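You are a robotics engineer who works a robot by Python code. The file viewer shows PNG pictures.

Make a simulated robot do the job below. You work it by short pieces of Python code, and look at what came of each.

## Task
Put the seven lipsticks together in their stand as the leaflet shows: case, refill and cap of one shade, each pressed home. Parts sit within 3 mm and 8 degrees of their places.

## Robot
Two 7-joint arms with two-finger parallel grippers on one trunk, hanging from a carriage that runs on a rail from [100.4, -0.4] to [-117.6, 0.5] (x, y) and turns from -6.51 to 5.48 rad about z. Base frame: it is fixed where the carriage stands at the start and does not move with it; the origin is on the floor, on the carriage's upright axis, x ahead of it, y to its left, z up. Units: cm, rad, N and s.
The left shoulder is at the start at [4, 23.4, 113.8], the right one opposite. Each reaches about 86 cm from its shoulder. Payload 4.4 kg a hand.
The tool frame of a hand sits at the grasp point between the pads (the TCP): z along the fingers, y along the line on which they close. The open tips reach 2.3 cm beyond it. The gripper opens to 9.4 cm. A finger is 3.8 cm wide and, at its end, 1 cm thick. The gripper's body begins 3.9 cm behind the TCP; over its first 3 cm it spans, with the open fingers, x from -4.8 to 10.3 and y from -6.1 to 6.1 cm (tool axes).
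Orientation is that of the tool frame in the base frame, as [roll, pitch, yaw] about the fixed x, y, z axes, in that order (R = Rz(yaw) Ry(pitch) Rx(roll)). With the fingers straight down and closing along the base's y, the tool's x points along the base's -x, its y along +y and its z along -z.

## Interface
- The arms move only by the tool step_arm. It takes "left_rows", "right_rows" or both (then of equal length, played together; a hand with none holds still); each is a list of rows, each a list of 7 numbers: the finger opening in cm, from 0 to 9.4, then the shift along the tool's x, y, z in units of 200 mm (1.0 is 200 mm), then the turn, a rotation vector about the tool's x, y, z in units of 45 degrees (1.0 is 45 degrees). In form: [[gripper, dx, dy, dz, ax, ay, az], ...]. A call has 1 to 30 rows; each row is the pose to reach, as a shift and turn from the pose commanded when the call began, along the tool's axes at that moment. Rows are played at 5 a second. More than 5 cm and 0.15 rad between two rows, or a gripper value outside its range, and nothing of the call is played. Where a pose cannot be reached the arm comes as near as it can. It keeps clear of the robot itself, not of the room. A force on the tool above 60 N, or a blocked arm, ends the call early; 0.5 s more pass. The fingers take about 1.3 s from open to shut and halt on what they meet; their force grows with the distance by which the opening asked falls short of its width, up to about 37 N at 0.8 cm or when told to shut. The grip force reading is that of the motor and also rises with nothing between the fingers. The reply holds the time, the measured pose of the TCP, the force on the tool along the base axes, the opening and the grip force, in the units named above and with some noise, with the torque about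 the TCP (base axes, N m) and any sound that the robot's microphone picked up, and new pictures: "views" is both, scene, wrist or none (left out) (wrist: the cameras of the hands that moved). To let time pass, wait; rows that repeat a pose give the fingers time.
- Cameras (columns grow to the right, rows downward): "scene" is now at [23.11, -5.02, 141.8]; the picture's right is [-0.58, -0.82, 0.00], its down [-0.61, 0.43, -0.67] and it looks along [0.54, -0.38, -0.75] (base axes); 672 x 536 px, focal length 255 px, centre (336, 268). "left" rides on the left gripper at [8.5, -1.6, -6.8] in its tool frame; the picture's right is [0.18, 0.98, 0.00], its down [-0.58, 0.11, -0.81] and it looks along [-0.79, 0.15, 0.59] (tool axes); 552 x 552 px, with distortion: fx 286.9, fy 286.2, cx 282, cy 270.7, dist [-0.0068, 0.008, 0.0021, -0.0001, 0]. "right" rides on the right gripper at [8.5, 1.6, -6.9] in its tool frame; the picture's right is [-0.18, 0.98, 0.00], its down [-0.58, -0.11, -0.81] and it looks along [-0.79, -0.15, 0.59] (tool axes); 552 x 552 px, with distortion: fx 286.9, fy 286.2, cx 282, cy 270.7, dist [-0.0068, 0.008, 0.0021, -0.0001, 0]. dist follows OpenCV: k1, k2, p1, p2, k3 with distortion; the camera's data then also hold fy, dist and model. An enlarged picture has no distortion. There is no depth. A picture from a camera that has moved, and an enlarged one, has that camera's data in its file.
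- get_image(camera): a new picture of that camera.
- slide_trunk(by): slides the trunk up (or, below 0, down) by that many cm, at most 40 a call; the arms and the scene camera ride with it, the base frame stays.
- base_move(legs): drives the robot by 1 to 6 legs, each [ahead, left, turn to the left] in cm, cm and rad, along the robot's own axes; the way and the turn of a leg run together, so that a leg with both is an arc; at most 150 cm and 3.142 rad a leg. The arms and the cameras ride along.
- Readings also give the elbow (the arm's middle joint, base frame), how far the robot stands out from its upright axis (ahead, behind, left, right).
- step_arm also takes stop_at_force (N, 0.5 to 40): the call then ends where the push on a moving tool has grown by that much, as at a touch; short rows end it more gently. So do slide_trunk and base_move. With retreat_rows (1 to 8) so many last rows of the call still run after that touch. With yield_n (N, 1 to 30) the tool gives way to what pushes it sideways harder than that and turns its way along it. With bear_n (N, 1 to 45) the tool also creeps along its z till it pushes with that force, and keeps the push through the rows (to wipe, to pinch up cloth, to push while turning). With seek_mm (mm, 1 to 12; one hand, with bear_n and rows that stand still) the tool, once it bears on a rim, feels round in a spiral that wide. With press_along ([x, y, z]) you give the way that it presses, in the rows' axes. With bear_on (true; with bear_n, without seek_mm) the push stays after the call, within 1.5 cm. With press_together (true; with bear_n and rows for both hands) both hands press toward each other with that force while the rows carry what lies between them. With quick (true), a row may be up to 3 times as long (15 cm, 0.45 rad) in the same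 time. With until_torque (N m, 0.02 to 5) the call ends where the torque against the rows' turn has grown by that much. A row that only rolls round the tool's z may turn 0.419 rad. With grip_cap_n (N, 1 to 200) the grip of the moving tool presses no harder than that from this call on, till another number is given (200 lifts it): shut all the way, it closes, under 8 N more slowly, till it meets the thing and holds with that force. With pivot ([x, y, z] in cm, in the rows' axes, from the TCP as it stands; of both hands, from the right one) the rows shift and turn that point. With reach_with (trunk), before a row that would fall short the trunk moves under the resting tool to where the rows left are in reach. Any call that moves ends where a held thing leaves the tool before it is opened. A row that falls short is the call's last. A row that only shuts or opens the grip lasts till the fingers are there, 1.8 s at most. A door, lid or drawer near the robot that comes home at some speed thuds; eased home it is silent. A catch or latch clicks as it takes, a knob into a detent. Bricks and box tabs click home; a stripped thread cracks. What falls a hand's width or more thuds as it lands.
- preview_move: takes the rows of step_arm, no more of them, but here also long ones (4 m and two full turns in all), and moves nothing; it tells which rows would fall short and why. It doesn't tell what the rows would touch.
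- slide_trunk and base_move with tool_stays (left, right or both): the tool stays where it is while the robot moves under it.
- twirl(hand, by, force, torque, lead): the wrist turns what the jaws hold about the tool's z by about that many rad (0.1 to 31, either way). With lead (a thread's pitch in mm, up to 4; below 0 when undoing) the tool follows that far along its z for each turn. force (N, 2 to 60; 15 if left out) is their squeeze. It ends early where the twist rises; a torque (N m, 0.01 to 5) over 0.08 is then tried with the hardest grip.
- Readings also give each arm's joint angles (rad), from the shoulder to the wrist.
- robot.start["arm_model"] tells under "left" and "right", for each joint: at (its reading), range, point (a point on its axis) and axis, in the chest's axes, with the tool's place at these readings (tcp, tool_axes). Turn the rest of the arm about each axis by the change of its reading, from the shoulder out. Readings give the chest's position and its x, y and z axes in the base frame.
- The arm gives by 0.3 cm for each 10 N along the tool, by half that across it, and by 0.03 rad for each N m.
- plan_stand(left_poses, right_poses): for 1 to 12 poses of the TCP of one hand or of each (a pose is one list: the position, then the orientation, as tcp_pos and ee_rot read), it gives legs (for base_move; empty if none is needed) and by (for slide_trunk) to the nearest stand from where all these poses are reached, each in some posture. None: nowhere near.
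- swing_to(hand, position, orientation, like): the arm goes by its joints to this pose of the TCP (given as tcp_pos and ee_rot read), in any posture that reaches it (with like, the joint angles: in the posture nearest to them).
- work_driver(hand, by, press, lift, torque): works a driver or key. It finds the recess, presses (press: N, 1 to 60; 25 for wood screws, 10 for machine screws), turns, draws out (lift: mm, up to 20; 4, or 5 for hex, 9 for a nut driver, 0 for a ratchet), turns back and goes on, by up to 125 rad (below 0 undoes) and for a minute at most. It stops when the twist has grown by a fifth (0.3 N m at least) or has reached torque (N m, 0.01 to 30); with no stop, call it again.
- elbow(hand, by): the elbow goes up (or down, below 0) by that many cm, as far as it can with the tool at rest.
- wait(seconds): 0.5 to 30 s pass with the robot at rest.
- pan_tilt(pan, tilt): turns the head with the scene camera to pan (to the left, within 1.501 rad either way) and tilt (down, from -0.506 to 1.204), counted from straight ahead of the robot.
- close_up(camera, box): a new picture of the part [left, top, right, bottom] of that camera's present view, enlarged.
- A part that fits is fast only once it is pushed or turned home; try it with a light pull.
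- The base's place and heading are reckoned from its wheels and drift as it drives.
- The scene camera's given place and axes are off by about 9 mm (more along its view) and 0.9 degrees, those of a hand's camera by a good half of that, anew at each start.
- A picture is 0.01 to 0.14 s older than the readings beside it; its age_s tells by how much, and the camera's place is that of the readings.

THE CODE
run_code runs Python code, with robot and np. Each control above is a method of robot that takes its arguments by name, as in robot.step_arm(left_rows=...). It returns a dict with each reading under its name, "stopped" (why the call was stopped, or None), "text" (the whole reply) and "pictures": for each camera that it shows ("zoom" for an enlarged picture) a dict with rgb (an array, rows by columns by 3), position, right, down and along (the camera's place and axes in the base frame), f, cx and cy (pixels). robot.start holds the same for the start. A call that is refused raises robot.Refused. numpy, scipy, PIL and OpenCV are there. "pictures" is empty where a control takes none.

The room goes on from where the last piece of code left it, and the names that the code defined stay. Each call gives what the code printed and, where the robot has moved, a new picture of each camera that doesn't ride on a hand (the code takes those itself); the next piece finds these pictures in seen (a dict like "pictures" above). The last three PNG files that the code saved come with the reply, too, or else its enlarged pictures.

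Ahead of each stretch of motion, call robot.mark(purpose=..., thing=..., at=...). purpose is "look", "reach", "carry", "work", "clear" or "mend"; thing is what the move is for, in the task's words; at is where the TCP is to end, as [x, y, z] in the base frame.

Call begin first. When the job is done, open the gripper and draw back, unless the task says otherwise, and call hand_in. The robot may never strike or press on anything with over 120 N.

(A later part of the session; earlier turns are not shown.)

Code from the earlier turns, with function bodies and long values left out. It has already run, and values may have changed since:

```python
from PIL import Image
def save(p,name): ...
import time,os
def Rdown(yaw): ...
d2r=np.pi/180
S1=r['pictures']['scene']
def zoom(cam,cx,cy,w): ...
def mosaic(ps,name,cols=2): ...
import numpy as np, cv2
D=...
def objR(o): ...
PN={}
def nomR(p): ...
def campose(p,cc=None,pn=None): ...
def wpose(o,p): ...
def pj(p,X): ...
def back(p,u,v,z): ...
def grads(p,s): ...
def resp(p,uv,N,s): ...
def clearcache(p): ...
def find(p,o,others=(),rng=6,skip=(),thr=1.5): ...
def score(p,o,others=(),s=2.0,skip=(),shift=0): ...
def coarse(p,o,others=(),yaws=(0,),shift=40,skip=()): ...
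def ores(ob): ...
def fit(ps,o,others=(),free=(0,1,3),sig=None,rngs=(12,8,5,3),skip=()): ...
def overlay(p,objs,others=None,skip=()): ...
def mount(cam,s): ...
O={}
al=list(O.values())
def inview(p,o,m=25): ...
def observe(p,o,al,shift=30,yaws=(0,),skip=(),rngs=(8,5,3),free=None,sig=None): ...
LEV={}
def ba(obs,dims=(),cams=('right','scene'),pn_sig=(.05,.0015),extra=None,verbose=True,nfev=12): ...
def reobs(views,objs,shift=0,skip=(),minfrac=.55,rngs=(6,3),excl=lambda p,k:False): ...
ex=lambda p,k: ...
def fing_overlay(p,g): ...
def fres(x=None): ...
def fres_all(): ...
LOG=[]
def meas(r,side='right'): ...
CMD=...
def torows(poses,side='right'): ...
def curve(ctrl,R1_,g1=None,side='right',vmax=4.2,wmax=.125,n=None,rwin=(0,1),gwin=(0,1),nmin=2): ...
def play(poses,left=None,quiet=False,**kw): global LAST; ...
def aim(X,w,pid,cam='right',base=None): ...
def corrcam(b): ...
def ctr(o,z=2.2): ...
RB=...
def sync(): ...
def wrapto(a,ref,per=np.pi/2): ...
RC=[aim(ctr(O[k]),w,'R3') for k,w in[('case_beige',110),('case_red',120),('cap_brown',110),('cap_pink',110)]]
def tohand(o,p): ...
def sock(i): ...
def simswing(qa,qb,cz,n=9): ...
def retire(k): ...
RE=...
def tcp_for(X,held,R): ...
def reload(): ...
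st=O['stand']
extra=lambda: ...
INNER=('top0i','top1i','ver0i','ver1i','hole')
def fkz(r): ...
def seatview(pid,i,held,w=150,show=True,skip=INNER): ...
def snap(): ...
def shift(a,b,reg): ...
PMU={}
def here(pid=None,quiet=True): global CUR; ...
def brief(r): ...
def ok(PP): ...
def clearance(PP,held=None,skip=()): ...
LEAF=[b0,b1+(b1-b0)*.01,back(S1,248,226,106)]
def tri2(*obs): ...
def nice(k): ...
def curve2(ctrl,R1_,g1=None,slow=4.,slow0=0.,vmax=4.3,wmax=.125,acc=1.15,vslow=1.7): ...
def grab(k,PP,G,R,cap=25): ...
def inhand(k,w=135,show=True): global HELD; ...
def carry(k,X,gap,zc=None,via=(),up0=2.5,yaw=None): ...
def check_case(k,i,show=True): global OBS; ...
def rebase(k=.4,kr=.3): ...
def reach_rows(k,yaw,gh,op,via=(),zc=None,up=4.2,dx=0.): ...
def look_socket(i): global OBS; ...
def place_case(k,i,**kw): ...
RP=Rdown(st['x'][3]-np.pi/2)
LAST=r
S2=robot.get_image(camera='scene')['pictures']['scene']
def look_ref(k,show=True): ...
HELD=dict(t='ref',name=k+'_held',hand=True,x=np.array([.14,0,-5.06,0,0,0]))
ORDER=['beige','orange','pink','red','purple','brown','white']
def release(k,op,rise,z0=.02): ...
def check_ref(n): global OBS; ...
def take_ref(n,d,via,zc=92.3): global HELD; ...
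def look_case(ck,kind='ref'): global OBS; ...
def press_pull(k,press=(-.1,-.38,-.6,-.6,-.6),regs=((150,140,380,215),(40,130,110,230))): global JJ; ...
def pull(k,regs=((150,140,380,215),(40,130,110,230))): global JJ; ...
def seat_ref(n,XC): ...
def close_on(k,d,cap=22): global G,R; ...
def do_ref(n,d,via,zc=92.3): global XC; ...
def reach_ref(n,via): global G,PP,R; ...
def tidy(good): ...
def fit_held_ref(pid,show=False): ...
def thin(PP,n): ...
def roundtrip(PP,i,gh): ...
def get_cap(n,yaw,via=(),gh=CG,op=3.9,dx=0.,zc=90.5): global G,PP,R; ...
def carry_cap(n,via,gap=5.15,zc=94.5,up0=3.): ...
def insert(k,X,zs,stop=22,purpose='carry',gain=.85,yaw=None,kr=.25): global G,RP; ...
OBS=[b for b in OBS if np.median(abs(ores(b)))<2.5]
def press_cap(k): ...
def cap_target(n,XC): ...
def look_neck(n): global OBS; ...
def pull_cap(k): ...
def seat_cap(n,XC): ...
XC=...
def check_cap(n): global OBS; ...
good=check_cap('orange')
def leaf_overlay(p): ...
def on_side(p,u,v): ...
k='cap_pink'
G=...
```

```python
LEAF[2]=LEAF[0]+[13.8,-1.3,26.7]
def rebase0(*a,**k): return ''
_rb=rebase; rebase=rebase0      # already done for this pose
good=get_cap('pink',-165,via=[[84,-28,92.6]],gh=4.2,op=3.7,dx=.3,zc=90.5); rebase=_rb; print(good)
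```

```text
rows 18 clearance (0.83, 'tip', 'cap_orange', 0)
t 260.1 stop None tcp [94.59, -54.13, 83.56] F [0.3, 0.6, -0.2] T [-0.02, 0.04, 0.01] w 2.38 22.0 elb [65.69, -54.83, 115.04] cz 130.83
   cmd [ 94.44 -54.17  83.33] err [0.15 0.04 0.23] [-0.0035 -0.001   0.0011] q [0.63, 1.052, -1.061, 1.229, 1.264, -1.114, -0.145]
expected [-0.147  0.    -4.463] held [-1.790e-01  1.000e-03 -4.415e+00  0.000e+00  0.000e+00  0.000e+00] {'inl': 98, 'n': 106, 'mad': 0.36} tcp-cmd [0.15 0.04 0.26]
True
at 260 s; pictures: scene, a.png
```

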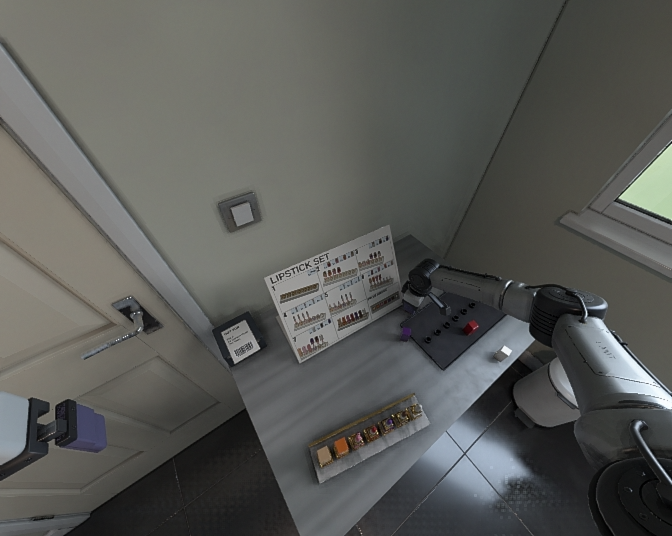

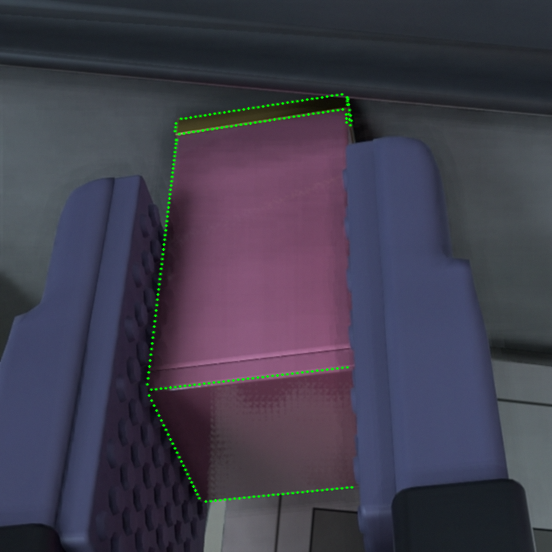

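```python
def put_cap(n,via,zc=94.7,up0=3.):
    global XC
    good=carry_cap(n,via,gap=5.3,zc=zc,up0=up0)
    if good: XC,good=look_neck(n)
    if good: good=seat_cap(n,XC)
    if good: os.remove('a.png')
    print(good); return good
good=put_cap('pink',[[83,-30,94.7]],up0=4)
```

```text
(array([0.15, 0.04, 0.26]), array([-0.0037, -0.001 ,  0.0016]))
rows 18 clearance (0.75, 'load', 'ref_pink', 17)
t 264.2 stop None tcp [74.81, -14.43, 93.71] F [-0.6, 0.4, -0.3] T [0.01, 0.0, -0.01] w 2.38 21.6 elb [70.16, -46.94, 107.5] cz 130.8
   cmd [ 74.86 -14.46  93.62] err [-0.05  0.03  0.09] [-0.005   0.0005 -0.0041] q [0.646, 0.742, -1.372, 2.374, 0.78, -1.714, 0.155]
held [-0.162 -0.008 -4.411] [ 0.034 -0.017  0.007] {'inl': 102, 'n': 105, 'mad': 0.42} mad [0.47 0.45 0.25 0.29] PN [-0.031 -0.085 -0.02  -0.     0.     0.   ]
case now-map [0.003 0.011] {'inl': 75, 'n': 79, 'mad': 0.43} [-0.011 -0.002] {'inl': 167, 'n': 197, 'mad': 0.64} yaw-stand 0.0061 foot in case frame [-0.028 -0.061  8.371]
rebase (array([-0.03, -0.01,  0.03]), array([-0.0034,  0.0003, -0.0038]))
t 266.9 stop None tcp [74.89, -14.43, 88.57] F [-0.5, -0.9, 1.3] T [-0.03, 0.01, 0.01] w 2.38 21.7 elb [68.83, -46.68, 105.99] cz 130.8
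   > heard: snap
   cmd [ 74.88 -14.45  88.57] err [ 0.01  0.02 -0.  ] [ 0.0045 -0.0026  0.0039] q [0.585, 0.738, -1.421, 2.262, 0.679, -1.593, 0.093]
t 267.7 stop None tcp [74.94, -14.45, 88.57] F [-2.71, -2.43, 17.17] T [-0.18, 0.19, -0.06] w 2.38 21.7 elb [68.85, -46.68, 106.14] cz 130.81
t 268.6 stop None tcp [74.82, -14.45, 88.78] F [-0.5, -0.5, -0.2] T [0.0, -0.03, 0.0] w 2.38 21.9 elb [69.02, -46.58, 106.15] cz 130.79
stand vs fingers [-1.4, -12.8]
True
at 269 s; pictures: scene, p.png
```

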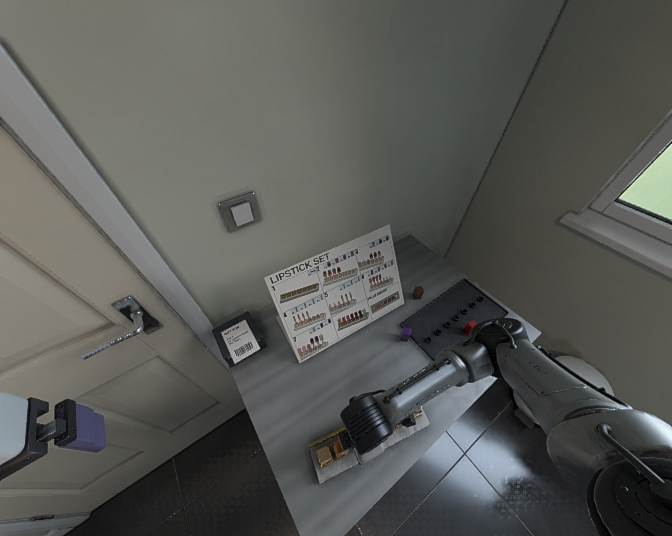

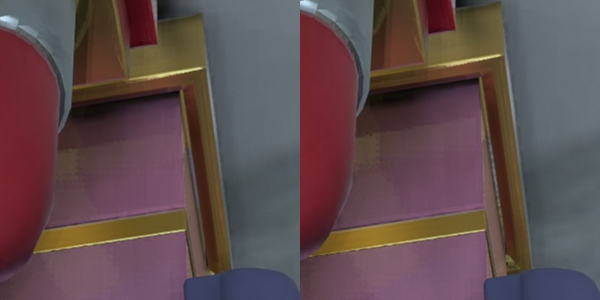

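```python
def seat_cap(n,XC):
    k='cap_'+n
    r=insert(k,cap_target(n,XC),(4.7,4.2,3.7,3.2,2.7,2.2,1.7,1.25,.9,.6,.3,.15),stop=7,kr=.2)
    if r is None or r['stopped'] or r['right_force'][2]>7: return False
    r2=press_cap(k)
    if 'snap' not in r['text']+r2['text']: return False
    pull_cap(k); return True
def finish_cap(n):
    release('cap_'+n,3.8,(.8,2.2,3.4,3.9),z0=.02); brief(LAST); g=check_cap(n)
    if g: os.remove('b.png')
    return g
good=finish_cap('pink') and get_cap('red',-100,via=[[80,-28,92.6],[80,-52,91]],zc=90) and put_cap('red',[[80,-40,94.5]],zc=94.5)
```

```text
t 270.6 stop None tcp [74.79, -14.42, 92.26] F [1.2, 0.2, 0.4] T [-0.01, -0.04, -0.04] w 3.79 0.0 elb [70.03, -46.87, 107.46] cz 130.81
pink [0.68 0.87 0.23] cap vs body top [-0.     0.021  0.235] yaw 0.0073 {'inl': 119, 'n': 124, 'mad': 0.14}
(array([ 0.02, -0.02,  0.01]), array([ 0.0018, -0.0036,  0.0049]))
rows 19 clearance (1.11, 'tip', 'cap_pink', 1)
t 275.8 stop None tcp [77.58, -63.7, 83.53] F [0.3, 0.1, 0.1] T [0.02, 0.0, 0.03] w 2.35 21.4 elb [56.41, -60.48, 124.22] cz 130.81
   cmd [ 77.59 -63.79  83.66] err [-0.01  0.09 -0.13] [ 0.0072  0.0001 -0.0021] q [0.459, 1.442, -1.307, 1.436, 1.555, -0.721, -1.379]
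expected [ 0.089  0.    -3.984] held [ 0.058 -0.009 -3.978  0.     0.     0.   ] {'inl': 99, 'n': 109, 'mad': 0.45} tcp-cmd [ 0.01  0.06 -0.12]
(array([ 0.01,  0.06, -0.12]), array([ 0.0061,  0.0005, -0.0021]))
rows 18 clearance (0.75, 'load', 'ref_red', 17)
t 279.7 stop None tcp [74.05, -18.29, 93.05] F [-0.2, -0.2, -0.5] T [-0.01, 0.0, -0.02] w 2.35 22.5 elb [67.59, -50.28, 109.49] cz 130.76
   cmd [ 74.05 -18.3   93.18] err [-0.    0.01 -0.13] [0.0013 0.0013 0.0049] q [0.614, 0.873, -1.37, 2.412, 0.763, -1.628, 0.091]
held [ 0.077 -0.015 -3.978] [ 0.037 -0.013  0.001] {'inl': 101, 'n': 109, 'mad': 0.16} mad [0.5  0.44 0.3  0.3 ] PN [-0.079  0.003 -0.023 -0.    -0.     0.   ]
case now-map [0.006 0.013] {'inl': 79, 'n': 80, 'mad': 0.39} [-0.001 -0.004] {'inl': 191, 'n': 203, 'mad': 0.53} yaw-stand 0.0009 foot in case frame [-0.112 -0.025  8.218]
rebase (array([-0.09,  0.02, -0.12]), array([0.0016, 0.0006, 0.006 ]))
t 282.4 stop None tcp [74.01, -18.29, 88.24] F [-0.2, -0.5, -0.1] T [0.01, 0.03, -0.01] w 2.35 22.1 elb [66.68, -49.95, 108.08] cz 130.77
   cmd [ 74.06 -18.32  88.13] err [-0.05  0.03  0.11] [ 0.0021  0.0001 -0.0011] q [0.553, 0.857, -1.407, 2.293, 0.675, -1.527, 0.051]
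t 283.3 stop None tcp [74.04, -18.34, 88.08] F [-1.9, -0.39, 16.73] T [-0.06, 0.16, -0.02] w 2.35 21.9 elb [66.47, -49.68, 107.94] cz 130.78
   > heard: snap
t 284.1 stop None tcp [74.17, -18.35, 88.34] F [-0.5, 0.4, -0.1] T [0.02, 0.07, -0.02] w 2.35 22.1 elb [66.57, -50.12, 108.52] cz 130.74
stand vs fingers [-1.0, -10.7]
True
at 284 s; pictures: scene, p.png
```

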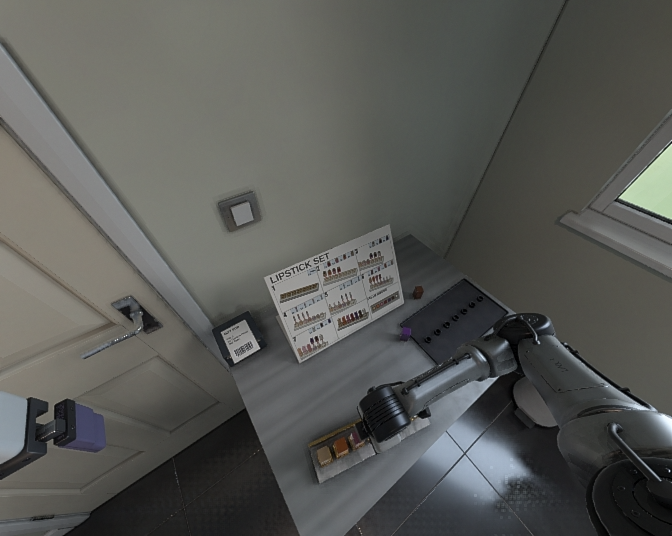

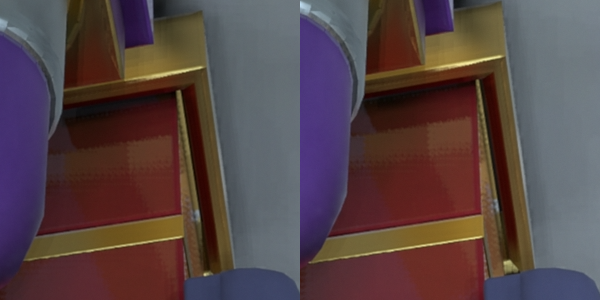

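```python
good=finish_cap('red') and get_cap('purple',-120,via=[[81,-28,92.6]],zc=90) and put_cap('purple',[[80,-31,94.3]],zc=94.3)
```

```text
t 286.7 stop None tcp [74.05, -18.37, 91.8] F [0.0, 0.2, -0.3] T [-0.01, -0.02, 0.02] w 3.8 0.1 elb [67.4, -50.23, 109.29] cz 130.76
red [0.58 0.58 0.21] cap vs body top [ 0.027 -0.013  0.189] yaw -0.0005 {'inl': 124, 'n': 129, 'mad': 0.32}
(array([ 0.05, -0.03,  0.03]), array([ 0.0024,  0.0011, -0.0016]))
rows 14 clearance (0.71, 'tip', 'cap_red', 0)
t 291.0 stop None tcp [88.32, -44.96, 83.34] F [-0.3, -0.9, -0.4] T [0.0, 0.0, 0.02] w 2.41 22.1 elb [62.64, -56.19, 116.15] cz 130.91
   cmd [ 88.41 -44.89  83.23] err [-0.09 -0.07  0.11] [-0.0002  0.0026  0.0061] q [0.569, 1.141, -1.178, 1.637, 1.122, -1.073, -0.213]
expected [-0.119  0.    -4.203] held [-0.086  0.007 -4.221  0.     0.     0.   ] {'inl': 92, 'n': 107, 'mad': 0.31} tcp-cmd [-0.09 -0.08  0.1 ]
(array([-0.09, -0.08,  0.1 ]), array([0.0007, 0.0021, 0.0056]))
rows 14 clearance (0.75, 'load', 'ref_purple', 13)
t 294.3 stop None tcp [73.11, -22.43, 93.37] F [-0.1, -0.2, 0.3] T [-0.03, 0.03, 0.0] w 2.41 22.0 elb [64.73, -53.98, 112.34] cz 130.84
   cmd [ 73.12 -22.52  93.43] err [-0.01  0.09 -0.06] [ 0.0004 -0.0028 -0.006 ] q [0.571, 1.019, -1.332, 2.454, 0.764, -1.55, 0.03]
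held [-6.200e-02 -1.000e-03 -4.207e+00] [ 0.048 -0.017  0.027] {'inl': 95, 'n': 109, 'mad': 0.4} mad [0.43 0.51 0.4  0.39] PN [ 0.019 -0.061 -0.042 -0.001 -0.001  0.001]
case now-map [0.002 0.   ] {'inl': 78, 'n': 79, 'mad': 0.43} [-0.009 -0.026] {'inl': 183, 'n': 200, 'mad': 0.39} yaw-stand 0.004 foot in case frame [ 0.063 -0.052  8.311]
rebase (array([ 0.04, -0.06, -0.03]), array([-0.0004, -0.004 , -0.0045]))
t 297.1 stop None tcp [73.17, -22.55, 88.43] F [-0.6, 0.2, 2.0] T [0.0, -0.01, -0.02] w 2.41 22.3 elb [63.7, -53.13, 110.54] cz 130.84
   cmd [ 73.11 -22.55  88.36] err [ 0.06 -0.    0.07] [ 0.0004 -0.0028 -0.0059] q [0.506, 0.986, -1.374, 2.334, 0.668, -1.456, -0.007]
t 297.9 stop None tcp [73.07, -22.56, 88.24] F [-2.67, -1.38, 16.86] T [-0.06, 0.18, 0.04] w 2.41 22.1 elb [63.71, -53.28, 110.67] cz 130.72
   > heard: snap
t 298.7 stop None tcp [73.09, -22.63, 88.64] F [-0.6, -0.4, -0.3] T [-0.04, 0.03, 0.03] w 2.41 21.7 elb [64.08, -53.26, 110.75] cz 130.68
stand vs fingers [-2.0, -14.5]
True
at 299 s; pictures: scene, p.png
```

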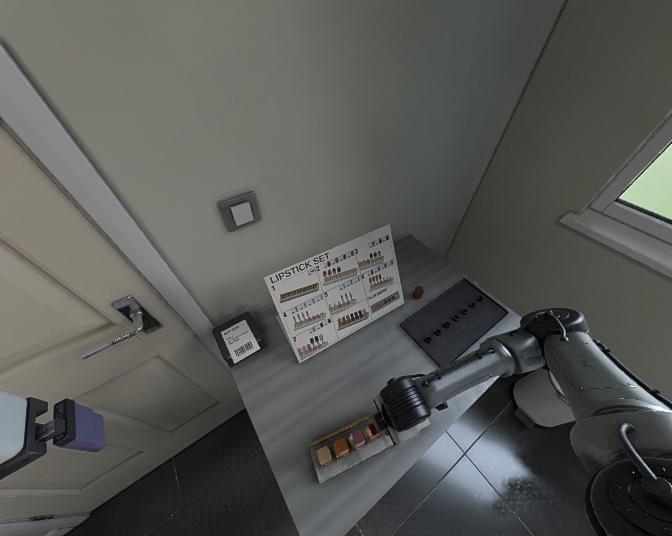

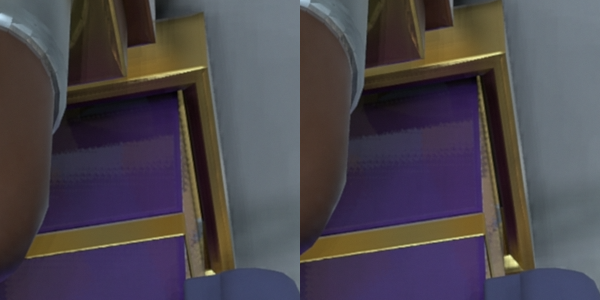

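```python
good=finish_cap('purple')
if good:
    PP,G,R=reach_rows('cap_brown',wrapto(O['cap_brown']['x'][3],-110*d2r),3.9,3.7,via=[[80,-32,92.6],[90,-56,91.5]],zc=90.5,up=4.2)
    c=clearance(PP,skip=('cap_brown','cap_purple','ref_brown','ref_white')); print('far clearance',c)
    good=c[0]>1.0 and get_cap('brown',-110,via=[[80,-32,92.6],[90,-56,91.5]],gh=3.9,op=3.7,zc=90.5) and put_cap('brown',[[82,-38,93.9]],zc=93.9,up0=4)
```

```text
t 300.9 stop None tcp [73.14, -22.53, 92.03] F [-0.5, 0.5, 0.3] T [0.02, -0.02, 0.02] w 3.76 0.0 elb [64.16, -53.63, 111.85] cz 130.67
purple [0.47 0.44 0.31] cap vs body top [0.026 0.028 0.202] yaw 0.0008 {'inl': 124, 'n': 127, 'mad': 0.34}
far clearance (1.28, 'wrist', 'leaflet', 17)
(array([ 0.02,  0.01, -0.08]), array([-0.0017, -0.0001, -0.0014]))
rows 18 clearance (0.89, 'tip', 'cap_purple', 0)
t 306.6 stop None tcp [97.52, -60.55, 82.92] F [0.3, 0.0, -0.7] T [0.03, 0.02, 0.0] w 2.39 22.3 elb [69.91, -52.78, 114.51] cz 130.82
   cmd [ 97.41 -60.57  83.03] err [ 0.11  0.02 -0.11] [-0.0056  0.      0.0002] q [0.771, 0.953, -1.141, 0.845, 1.396, -1.098, -1.251]
expected [ 0.062  0.    -3.912] held [ 0.219 -0.038 -3.942  0.     0.     0.   ] {'inl': 104, 'n': 111, 'mad': 0.31} tcp-cmd [0.14 0.02 0.01]
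(array([0.14, 0.02, 0.01]), array([-0.0045, -0.    ,  0.0004]))
rows 17 clearance (0.75, 'load', 'ref_brown', 16)
t 310.4 stop None tcp [72.42, -26.18, 93.2] F [0.0, -0.4, 0.4] T [-0.02, 0.03, -0.01] w 2.39 22.3 elb [61.92, -56.69, 115.71] cz 130.71
   cmd [ 72.31 -26.36  93.15] err [0.11 0.18 0.05] [-0.0031  0.0001  0.0011] q [0.539, 1.148, -1.321, 2.461, 0.768, -1.447, -0.042]
held [ 0.185 -0.026 -3.966] [-0.069  0.023 -0.047] {'inl': 111, 'n': 112, 'mad': 0.27} mad [0.52 0.34 0.56 0.42] PN [-0.017 -0.04   0.036  0.     0.001 -0.   ]
case now-map [-0.001  0.008] {'inl': 83, 'n': 84, 'mad': 0.49} [-0.008 -0.012] {'inl': 190, 'n': 208, 'mad': 0.5} yaw-stand 0.0042 foot in case frame [0.116 0.133 8.349]
rebase (array([0.11, 0.08, 0.04]), array([-0.0017, -0.0008,  0.0003]))
t 313.2 stop None tcp [72.16, -26.43, 88.18] F [0.6, -0.7, 1.3] T [-0.05, -0.04, -0.02] w 2.39 21.9 elb [61.57, -55.72, 114.22] cz 130.86
   cmd [ 72.26 -26.42  88.12] err [-0.1  -0.01  0.06] [-0.003 -0.004  0.001] q [0.494, 1.108, -1.395, 2.342, 0.667, -1.347, -0.054]
t 314.0 stop None tcp [72.13, -26.46, 88.05] F [0.0, 0.24, 16.84] T [-0.04, 0.0, 0.01] w 2.39 21.1 elb [61.57, -55.72, 114.22] cz 130.88
   > heard: snap
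t 314.8 stop None tcp [72.13, -26.43, 88.54] F [-0.3, 0.1, -0.7] T [0.04, 0.01, -0.03] w 2.39 22.0 elb [61.86, -55.69, 114.16] cz 130.84
stand vs fingers [-3.4, -14.8]
True
at 315 s; pictures: scene, p.png
```

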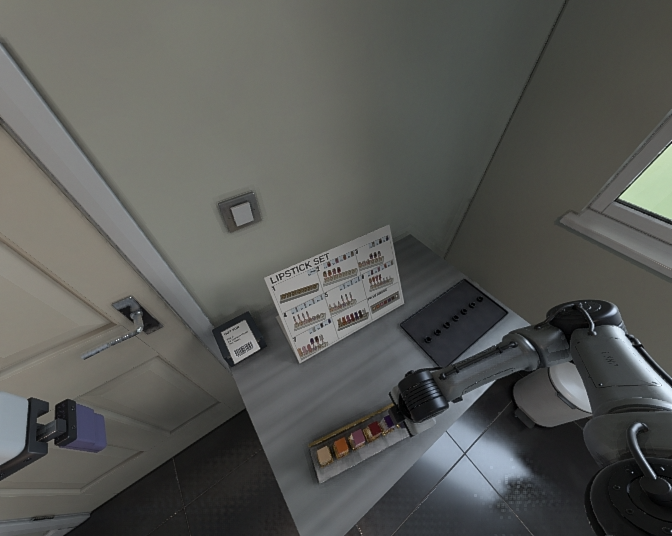

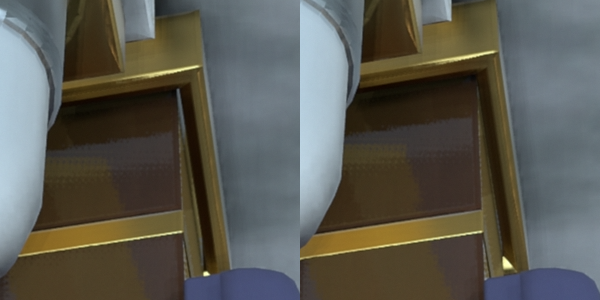

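```python
good=finish_cap('brown') and get_cap('white',-95,via=[[74,-36,92.8],[72,-55,91]],gh=3.9,op=4.1,zc=90); print(good)
```

```text
t 316.9 stop None tcp [72.15, -26.38, 91.97] F [-0.1, 0.6, 0.3] T [0.0, 0.04, -0.03] w 3.76 0.0 elb [61.87, -56.44, 115.57] cz 130.86
brown [0.65 0.38 0.58] cap vs body top [-0.027  0.014  0.192] yaw -0.0048 {'inl': 127, 'n': 129, 'mad': 0.33}
(array([-0.06,  0.02,  0.09]), array([-0.0018, -0.0006,  0.001 ]))
rows 16 clearance (0.81, 'tip', 'cap_brown', 1)
t 321.9 stop None tcp [66.58, -64.68, 82.91] F [-1.0, -0.5, -0.2] T [0.01, 0.0, 0.01] w 2.39 21.9 elb [52.84, -60.96, 128.81] cz 130.67
   cmd [ 66.69 -64.81  83.03] err [-0.11  0.13 -0.12] [ 0.0028  0.002  -0.0013] q [0.4, 1.59, -1.539, 1.576, 1.611, -0.431, -1.751]
expected [ 0.09   0.    -3.812] held [ 0.051 -0.019 -3.832  0.     0.     0.   ] {'inl': 80, 'n': 109, 'mad': 0.45} tcp-cmd [-0.06  0.07 -0.09]
True
at 322 s; pictures: scene, a.png
```

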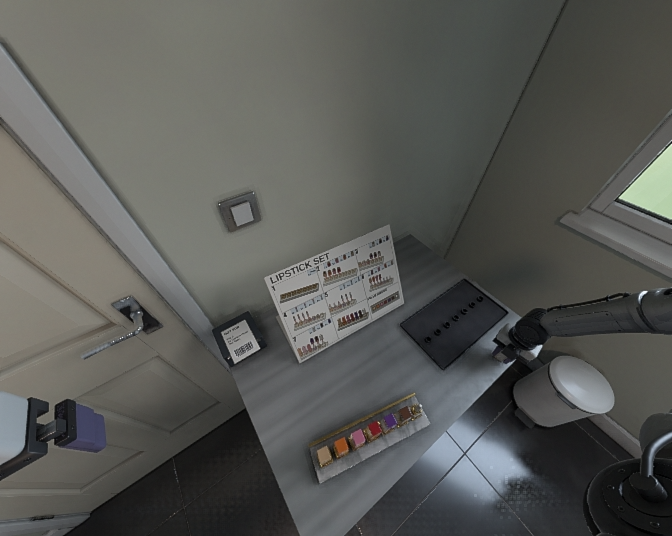

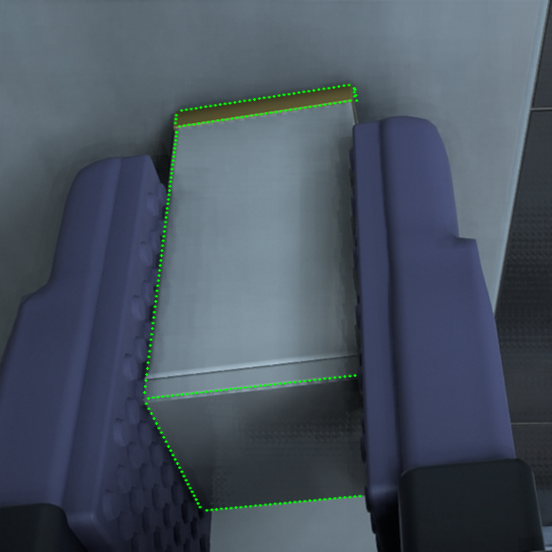

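```python
os.remove('a.png')
good=put_cap('white',[[74,-44,93.8]],zc=93.8)
```

```text
(array([-0.06,  0.07, -0.09]), array([ 0.0031,  0.0012, -0.0009]))
rows 15 clearance (0.76, 'load', 'ref_white', 14)
t 325.3 stop None tcp [71.23, -30.6, 93.01] F [-0.5, 0.1, -0.4] T [-0.03, -0.01, 0.0] w 2.39 21.9 elb [58.88, -58.82, 119.9] cz 130.8
   cmd [ 71.26 -30.62  93.04] err [-0.03  0.02 -0.03] [-0.0006  0.0018  0.0031] q [0.518, 1.304, -1.344, 2.459, 0.77, -1.302, -0.117]
held [ 0.064 -0.018 -3.824] [0.025 0.003 0.015] {'inl': 104, 'n': 110, 'mad': 0.7} mad [0.43 0.42 0.28 0.43] PN [-0.036  0.002 -0.035 -0.     0.001  0.   ]
case now-map [0.002 0.006] {'inl': 83, 'n': 87, 'mad': 0.31} [-0.008  0.001] {'inl': 180, 'n': 208, 'mad': 0.65} yaw-stand 0.0042 foot in case frame [-0.09  -0.078  8.314]
rebase (array([-0.1 , -0.03, -0.03]), array([-0.0015,  0.0012,  0.0031]))
t 328.0 stop None tcp [71.36, -30.62, 88.03] F [-1.0, 0.2, 1.1] T [-0.02, 0.03, 0.0] w 2.39 21.7 elb [59.29, -57.99, 117.37] cz 130.81
   cmd [ 71.26 -30.63  87.98] err [0.1  0.01 0.05] [-0.0002  0.0037  0.0031] q [0.457, 1.236, -1.379, 2.332, 0.686, -1.229, -0.133]
t 328.9 stop None tcp [71.27, -30.64, 87.94] F [-2.47, 0.39, 14.45] T [0.0, 0.1, -0.02] w 2.39 21.4 elb [59.65, -58.0, 117.34] cz 130.82
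   > heard: snap
t 329.7 stop None tcp [71.27, -30.59, 88.34] F [0.9, -0.6, -0.3] T [0.0, -0.02, 0.01] w 2.39 21.9 elb [59.19, -58.01, 117.57] cz 130.79
stand vs fingers [-3.3, -18.8]
True
at 330 s; pictures: scene, p.png
```

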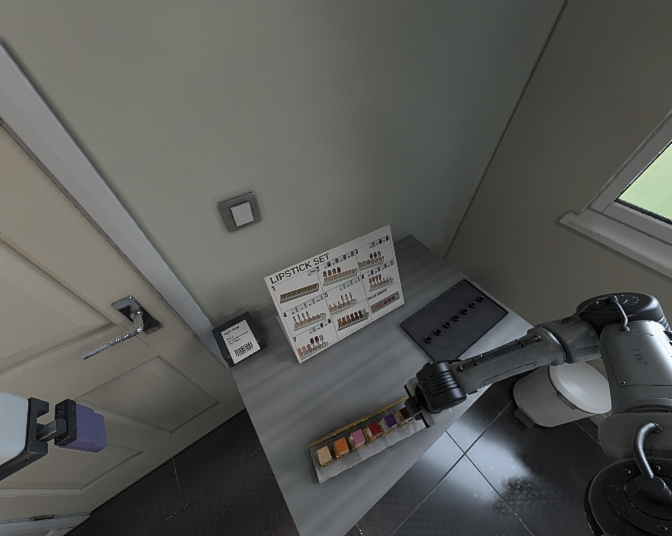

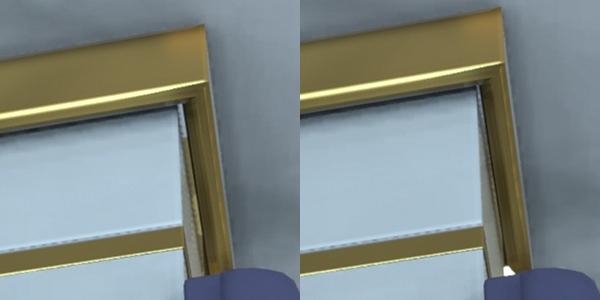

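```python
END=np.array([80,-48,98.]); saved=list(CMD['right'])
head=[(G+[0,0,.0],RP,0.),(G+[0,0,.0],RP,0.),(G+[0,0,.0],RP,4.2)]
CMD['right']=[G.copy(),RP,4.2]
tail=curve2([G+[0,0,3.6],G+[0,0,6],[76,-39,96.5],END],Rdown(-112*d2r),6.0,slow=0.5,slow0=5.5)
o=O['cap_white']; o['x'][:]=np.r_[O['case_white']['x'][:3]+[0,0,D['h']+.15],st['x'][3],0,0]; al.append(o)
c=clearance(tail); CMD['right']=saved; print(c,len(tail))
if c[0]>.5 and ok(head+tail):
    robot.mark(purpose='clear',thing='white cap',at=END.tolist())
    r=play(head+tail); pid=here()
    V=[aim(sock(6)+[0,0,4],130,pid),aim(sock(2.5)+[0,0,4],92,pid)]
    SF=robot.get_image(camera='scene')['pictures']['scene']; SF.update(cam='scene',pid='SF')
    u=pj(SF,sock(4)+[0,0,3]); VS=zoom('scene',u[0],u[1],150); VS['pid']='SF'
    mosaic(V,'a.png'); save(VS,'b.png')
```

```text
(0.83, 'tip', 'cap_white', 2) 11
t 333.9 stop None tcp [80.01, -48.12, 97.99] F [-0.4, -0.5, -0.9] T [-0.03, -0.04, 0.02] w 5.96 0.0 elb [54.58, -61.2, 129.52] cz 130.8
   cmd [ 80. -48.  98.] err [ 0.01 -0.12 -0.01] [0.0019 0.002  0.0038] q [0.623, 1.585, -1.164, 2.093, 1.292, -1.101, -0.616]
at 334 s; pictures: scene, a.png, b.png
```

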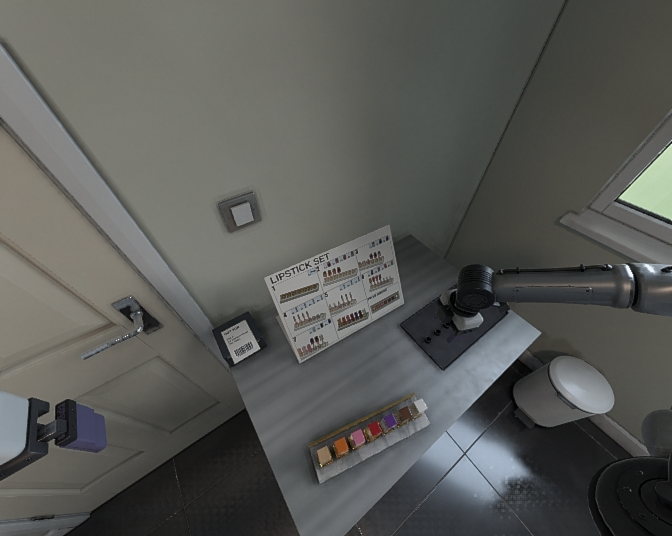

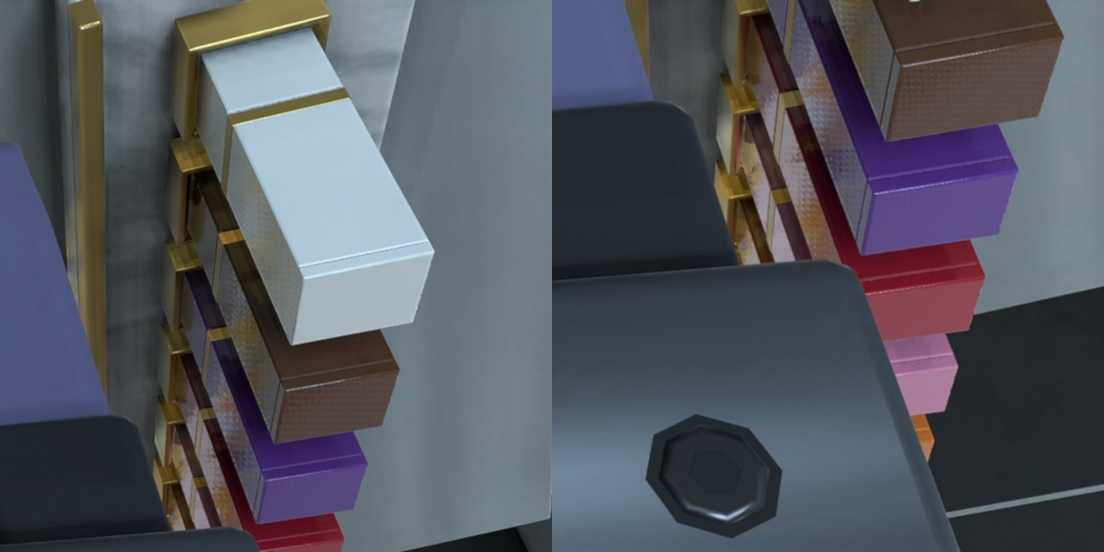

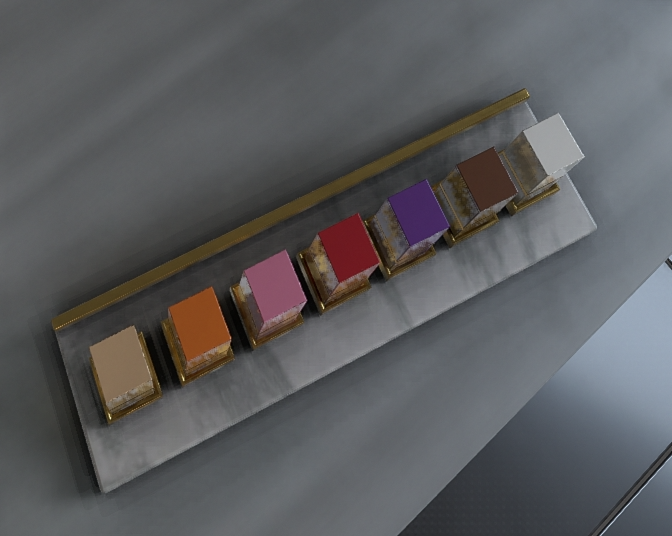

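```python
pw=aim(sock(7)+[0,0,3.5],92,pid)
new=reobs([pw,V[0]],[st],shift=16,rngs=(5,3),minfrac=.45); OBS+=new; m=ba(OBS,extra=extra,verbose=False,nfev=5); print(np.round(m[-len(new):],2))
for n,views in(('white',[pw,V[0]]),('brown',V),('purple',V)):
    i=ORDER.index(n)+1; o=O['cap_'+n]; q_=dict(o,x=np.r_[sock(i)+[0,0,D['h']+.15],st['x'][3],0,0]); oth=[a for a in al if a is not o and a['t']!='ref']
    s_=fit(views,q_,oth,(0,1,2,3),(.05,.05,.3,.05),(7,4,3),()); print('cap',n,(objR(st).T@(q_['x'][:3]-sock(i))-[0,0,D['h']]).round(3),round(np.degrees(q_['x'][3]-st['x'][3]),2),s_)
u=pj(SF,sock(2.3)+[0,0,6]); A_=dict(zoom('scene',u[0],u[1],112),pid='SF'); u=pj(SF,sock(5.7)+[0,0,6]); B_=dict(zoom('scene',u[0],u[1],112),pid='SF')
P=[]
for i,n in enumerate(ORDER,1):
    q_=dict(t='cap',name='cap_'+n,x=np.r_[sock(i)+[0,0,D['h']+.15],st['x'][3],0,0]); v=A_ if i<5 else B_; sk=('bot0','top0','top0i','ver0','ver0i','ver1i')
    coarse(v,q_,(),(0,),12,sk); s_=fit([v],q_,(),(0,1,3),None,(4,3),sk); P.append(objR(st).T@(q_['x'][:3]-sock(i))); print(n,P[-1][:2].round(2),round(np.degrees(q_['x'][3]-st['x'][3]),1),s_)
print('spread',np.ptp(np.array(P)[:,:2],axis=0).round(2))
print('sounds',[(r_['time_s'],l) for r_ in LOG for l in r_['text'].split('\n') if l.startswith('heard')])
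save(pw,'a.png')
```

```text
[0.56 0.33]
cap white [ 0.055 -0.068  0.246] 0.12 {'inl': 396, 'n': 431, 'mad': 0.43}
cap brown [ 0.004 -0.016  0.236] -0.15 {'inl': 217, 'n': 218, 'mad': 0.4}
cap purple [0.049 0.012 0.29 ] -0.19 {'inl': 107, 'n': 113, 'mad': 0.19}
beige [ 0.06 -0.01] -0.0 {'inl': 40, 'n': 42, 'mad': 0.16}
orange [ 0.07 -0.04] 0.2 {'inl': 43, 'n': 43, 'mad': 0.17}
pink [ 0.05 -0.01] 0.5 {'inl': 40, 'n': 42, 'mad': 0.14}
red [ 0.08 -0.05] -0.4 {'inl': 37, 'n': 42, 'mad': 0.33}
purple [0.07 0.01] -0.5 {'inl': 42, 'n': 43, 'mad': 0.22}
brown [0.02 0.05] -0.2 {'inl': 43, 'n': 44, 'mad': 0.44}
white [ 0.06 -0.05] 0.2 {'inl': 42, 'n': 43, 'mad': 0.14}
spread [0.06 0.1 ]
sounds [(131.5, 'heard: snap'), (148.7, 'heard: snap'), (164.7, 'heard: snap'), (180.0, 'heard: snap'), (195.3, 'heard: snap'), (208.8, 'heard: snap'), (222.1, 'heard: snap'), (236.3, 'heard: snap'), (252.0, 'heard: snap'), (266.9, 'heard: snap'), (283.3, 'heard: snap'), (297.9, 'heard: snap'), (314.0, 'heard: snap'), (328.9, 'heard: snap')]
at 334 s; pictures: a.png
```

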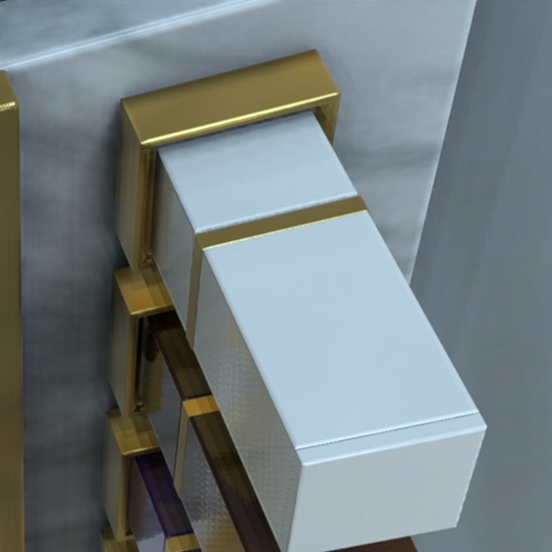

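Request:
hand_in()

```text
Handed in.
```

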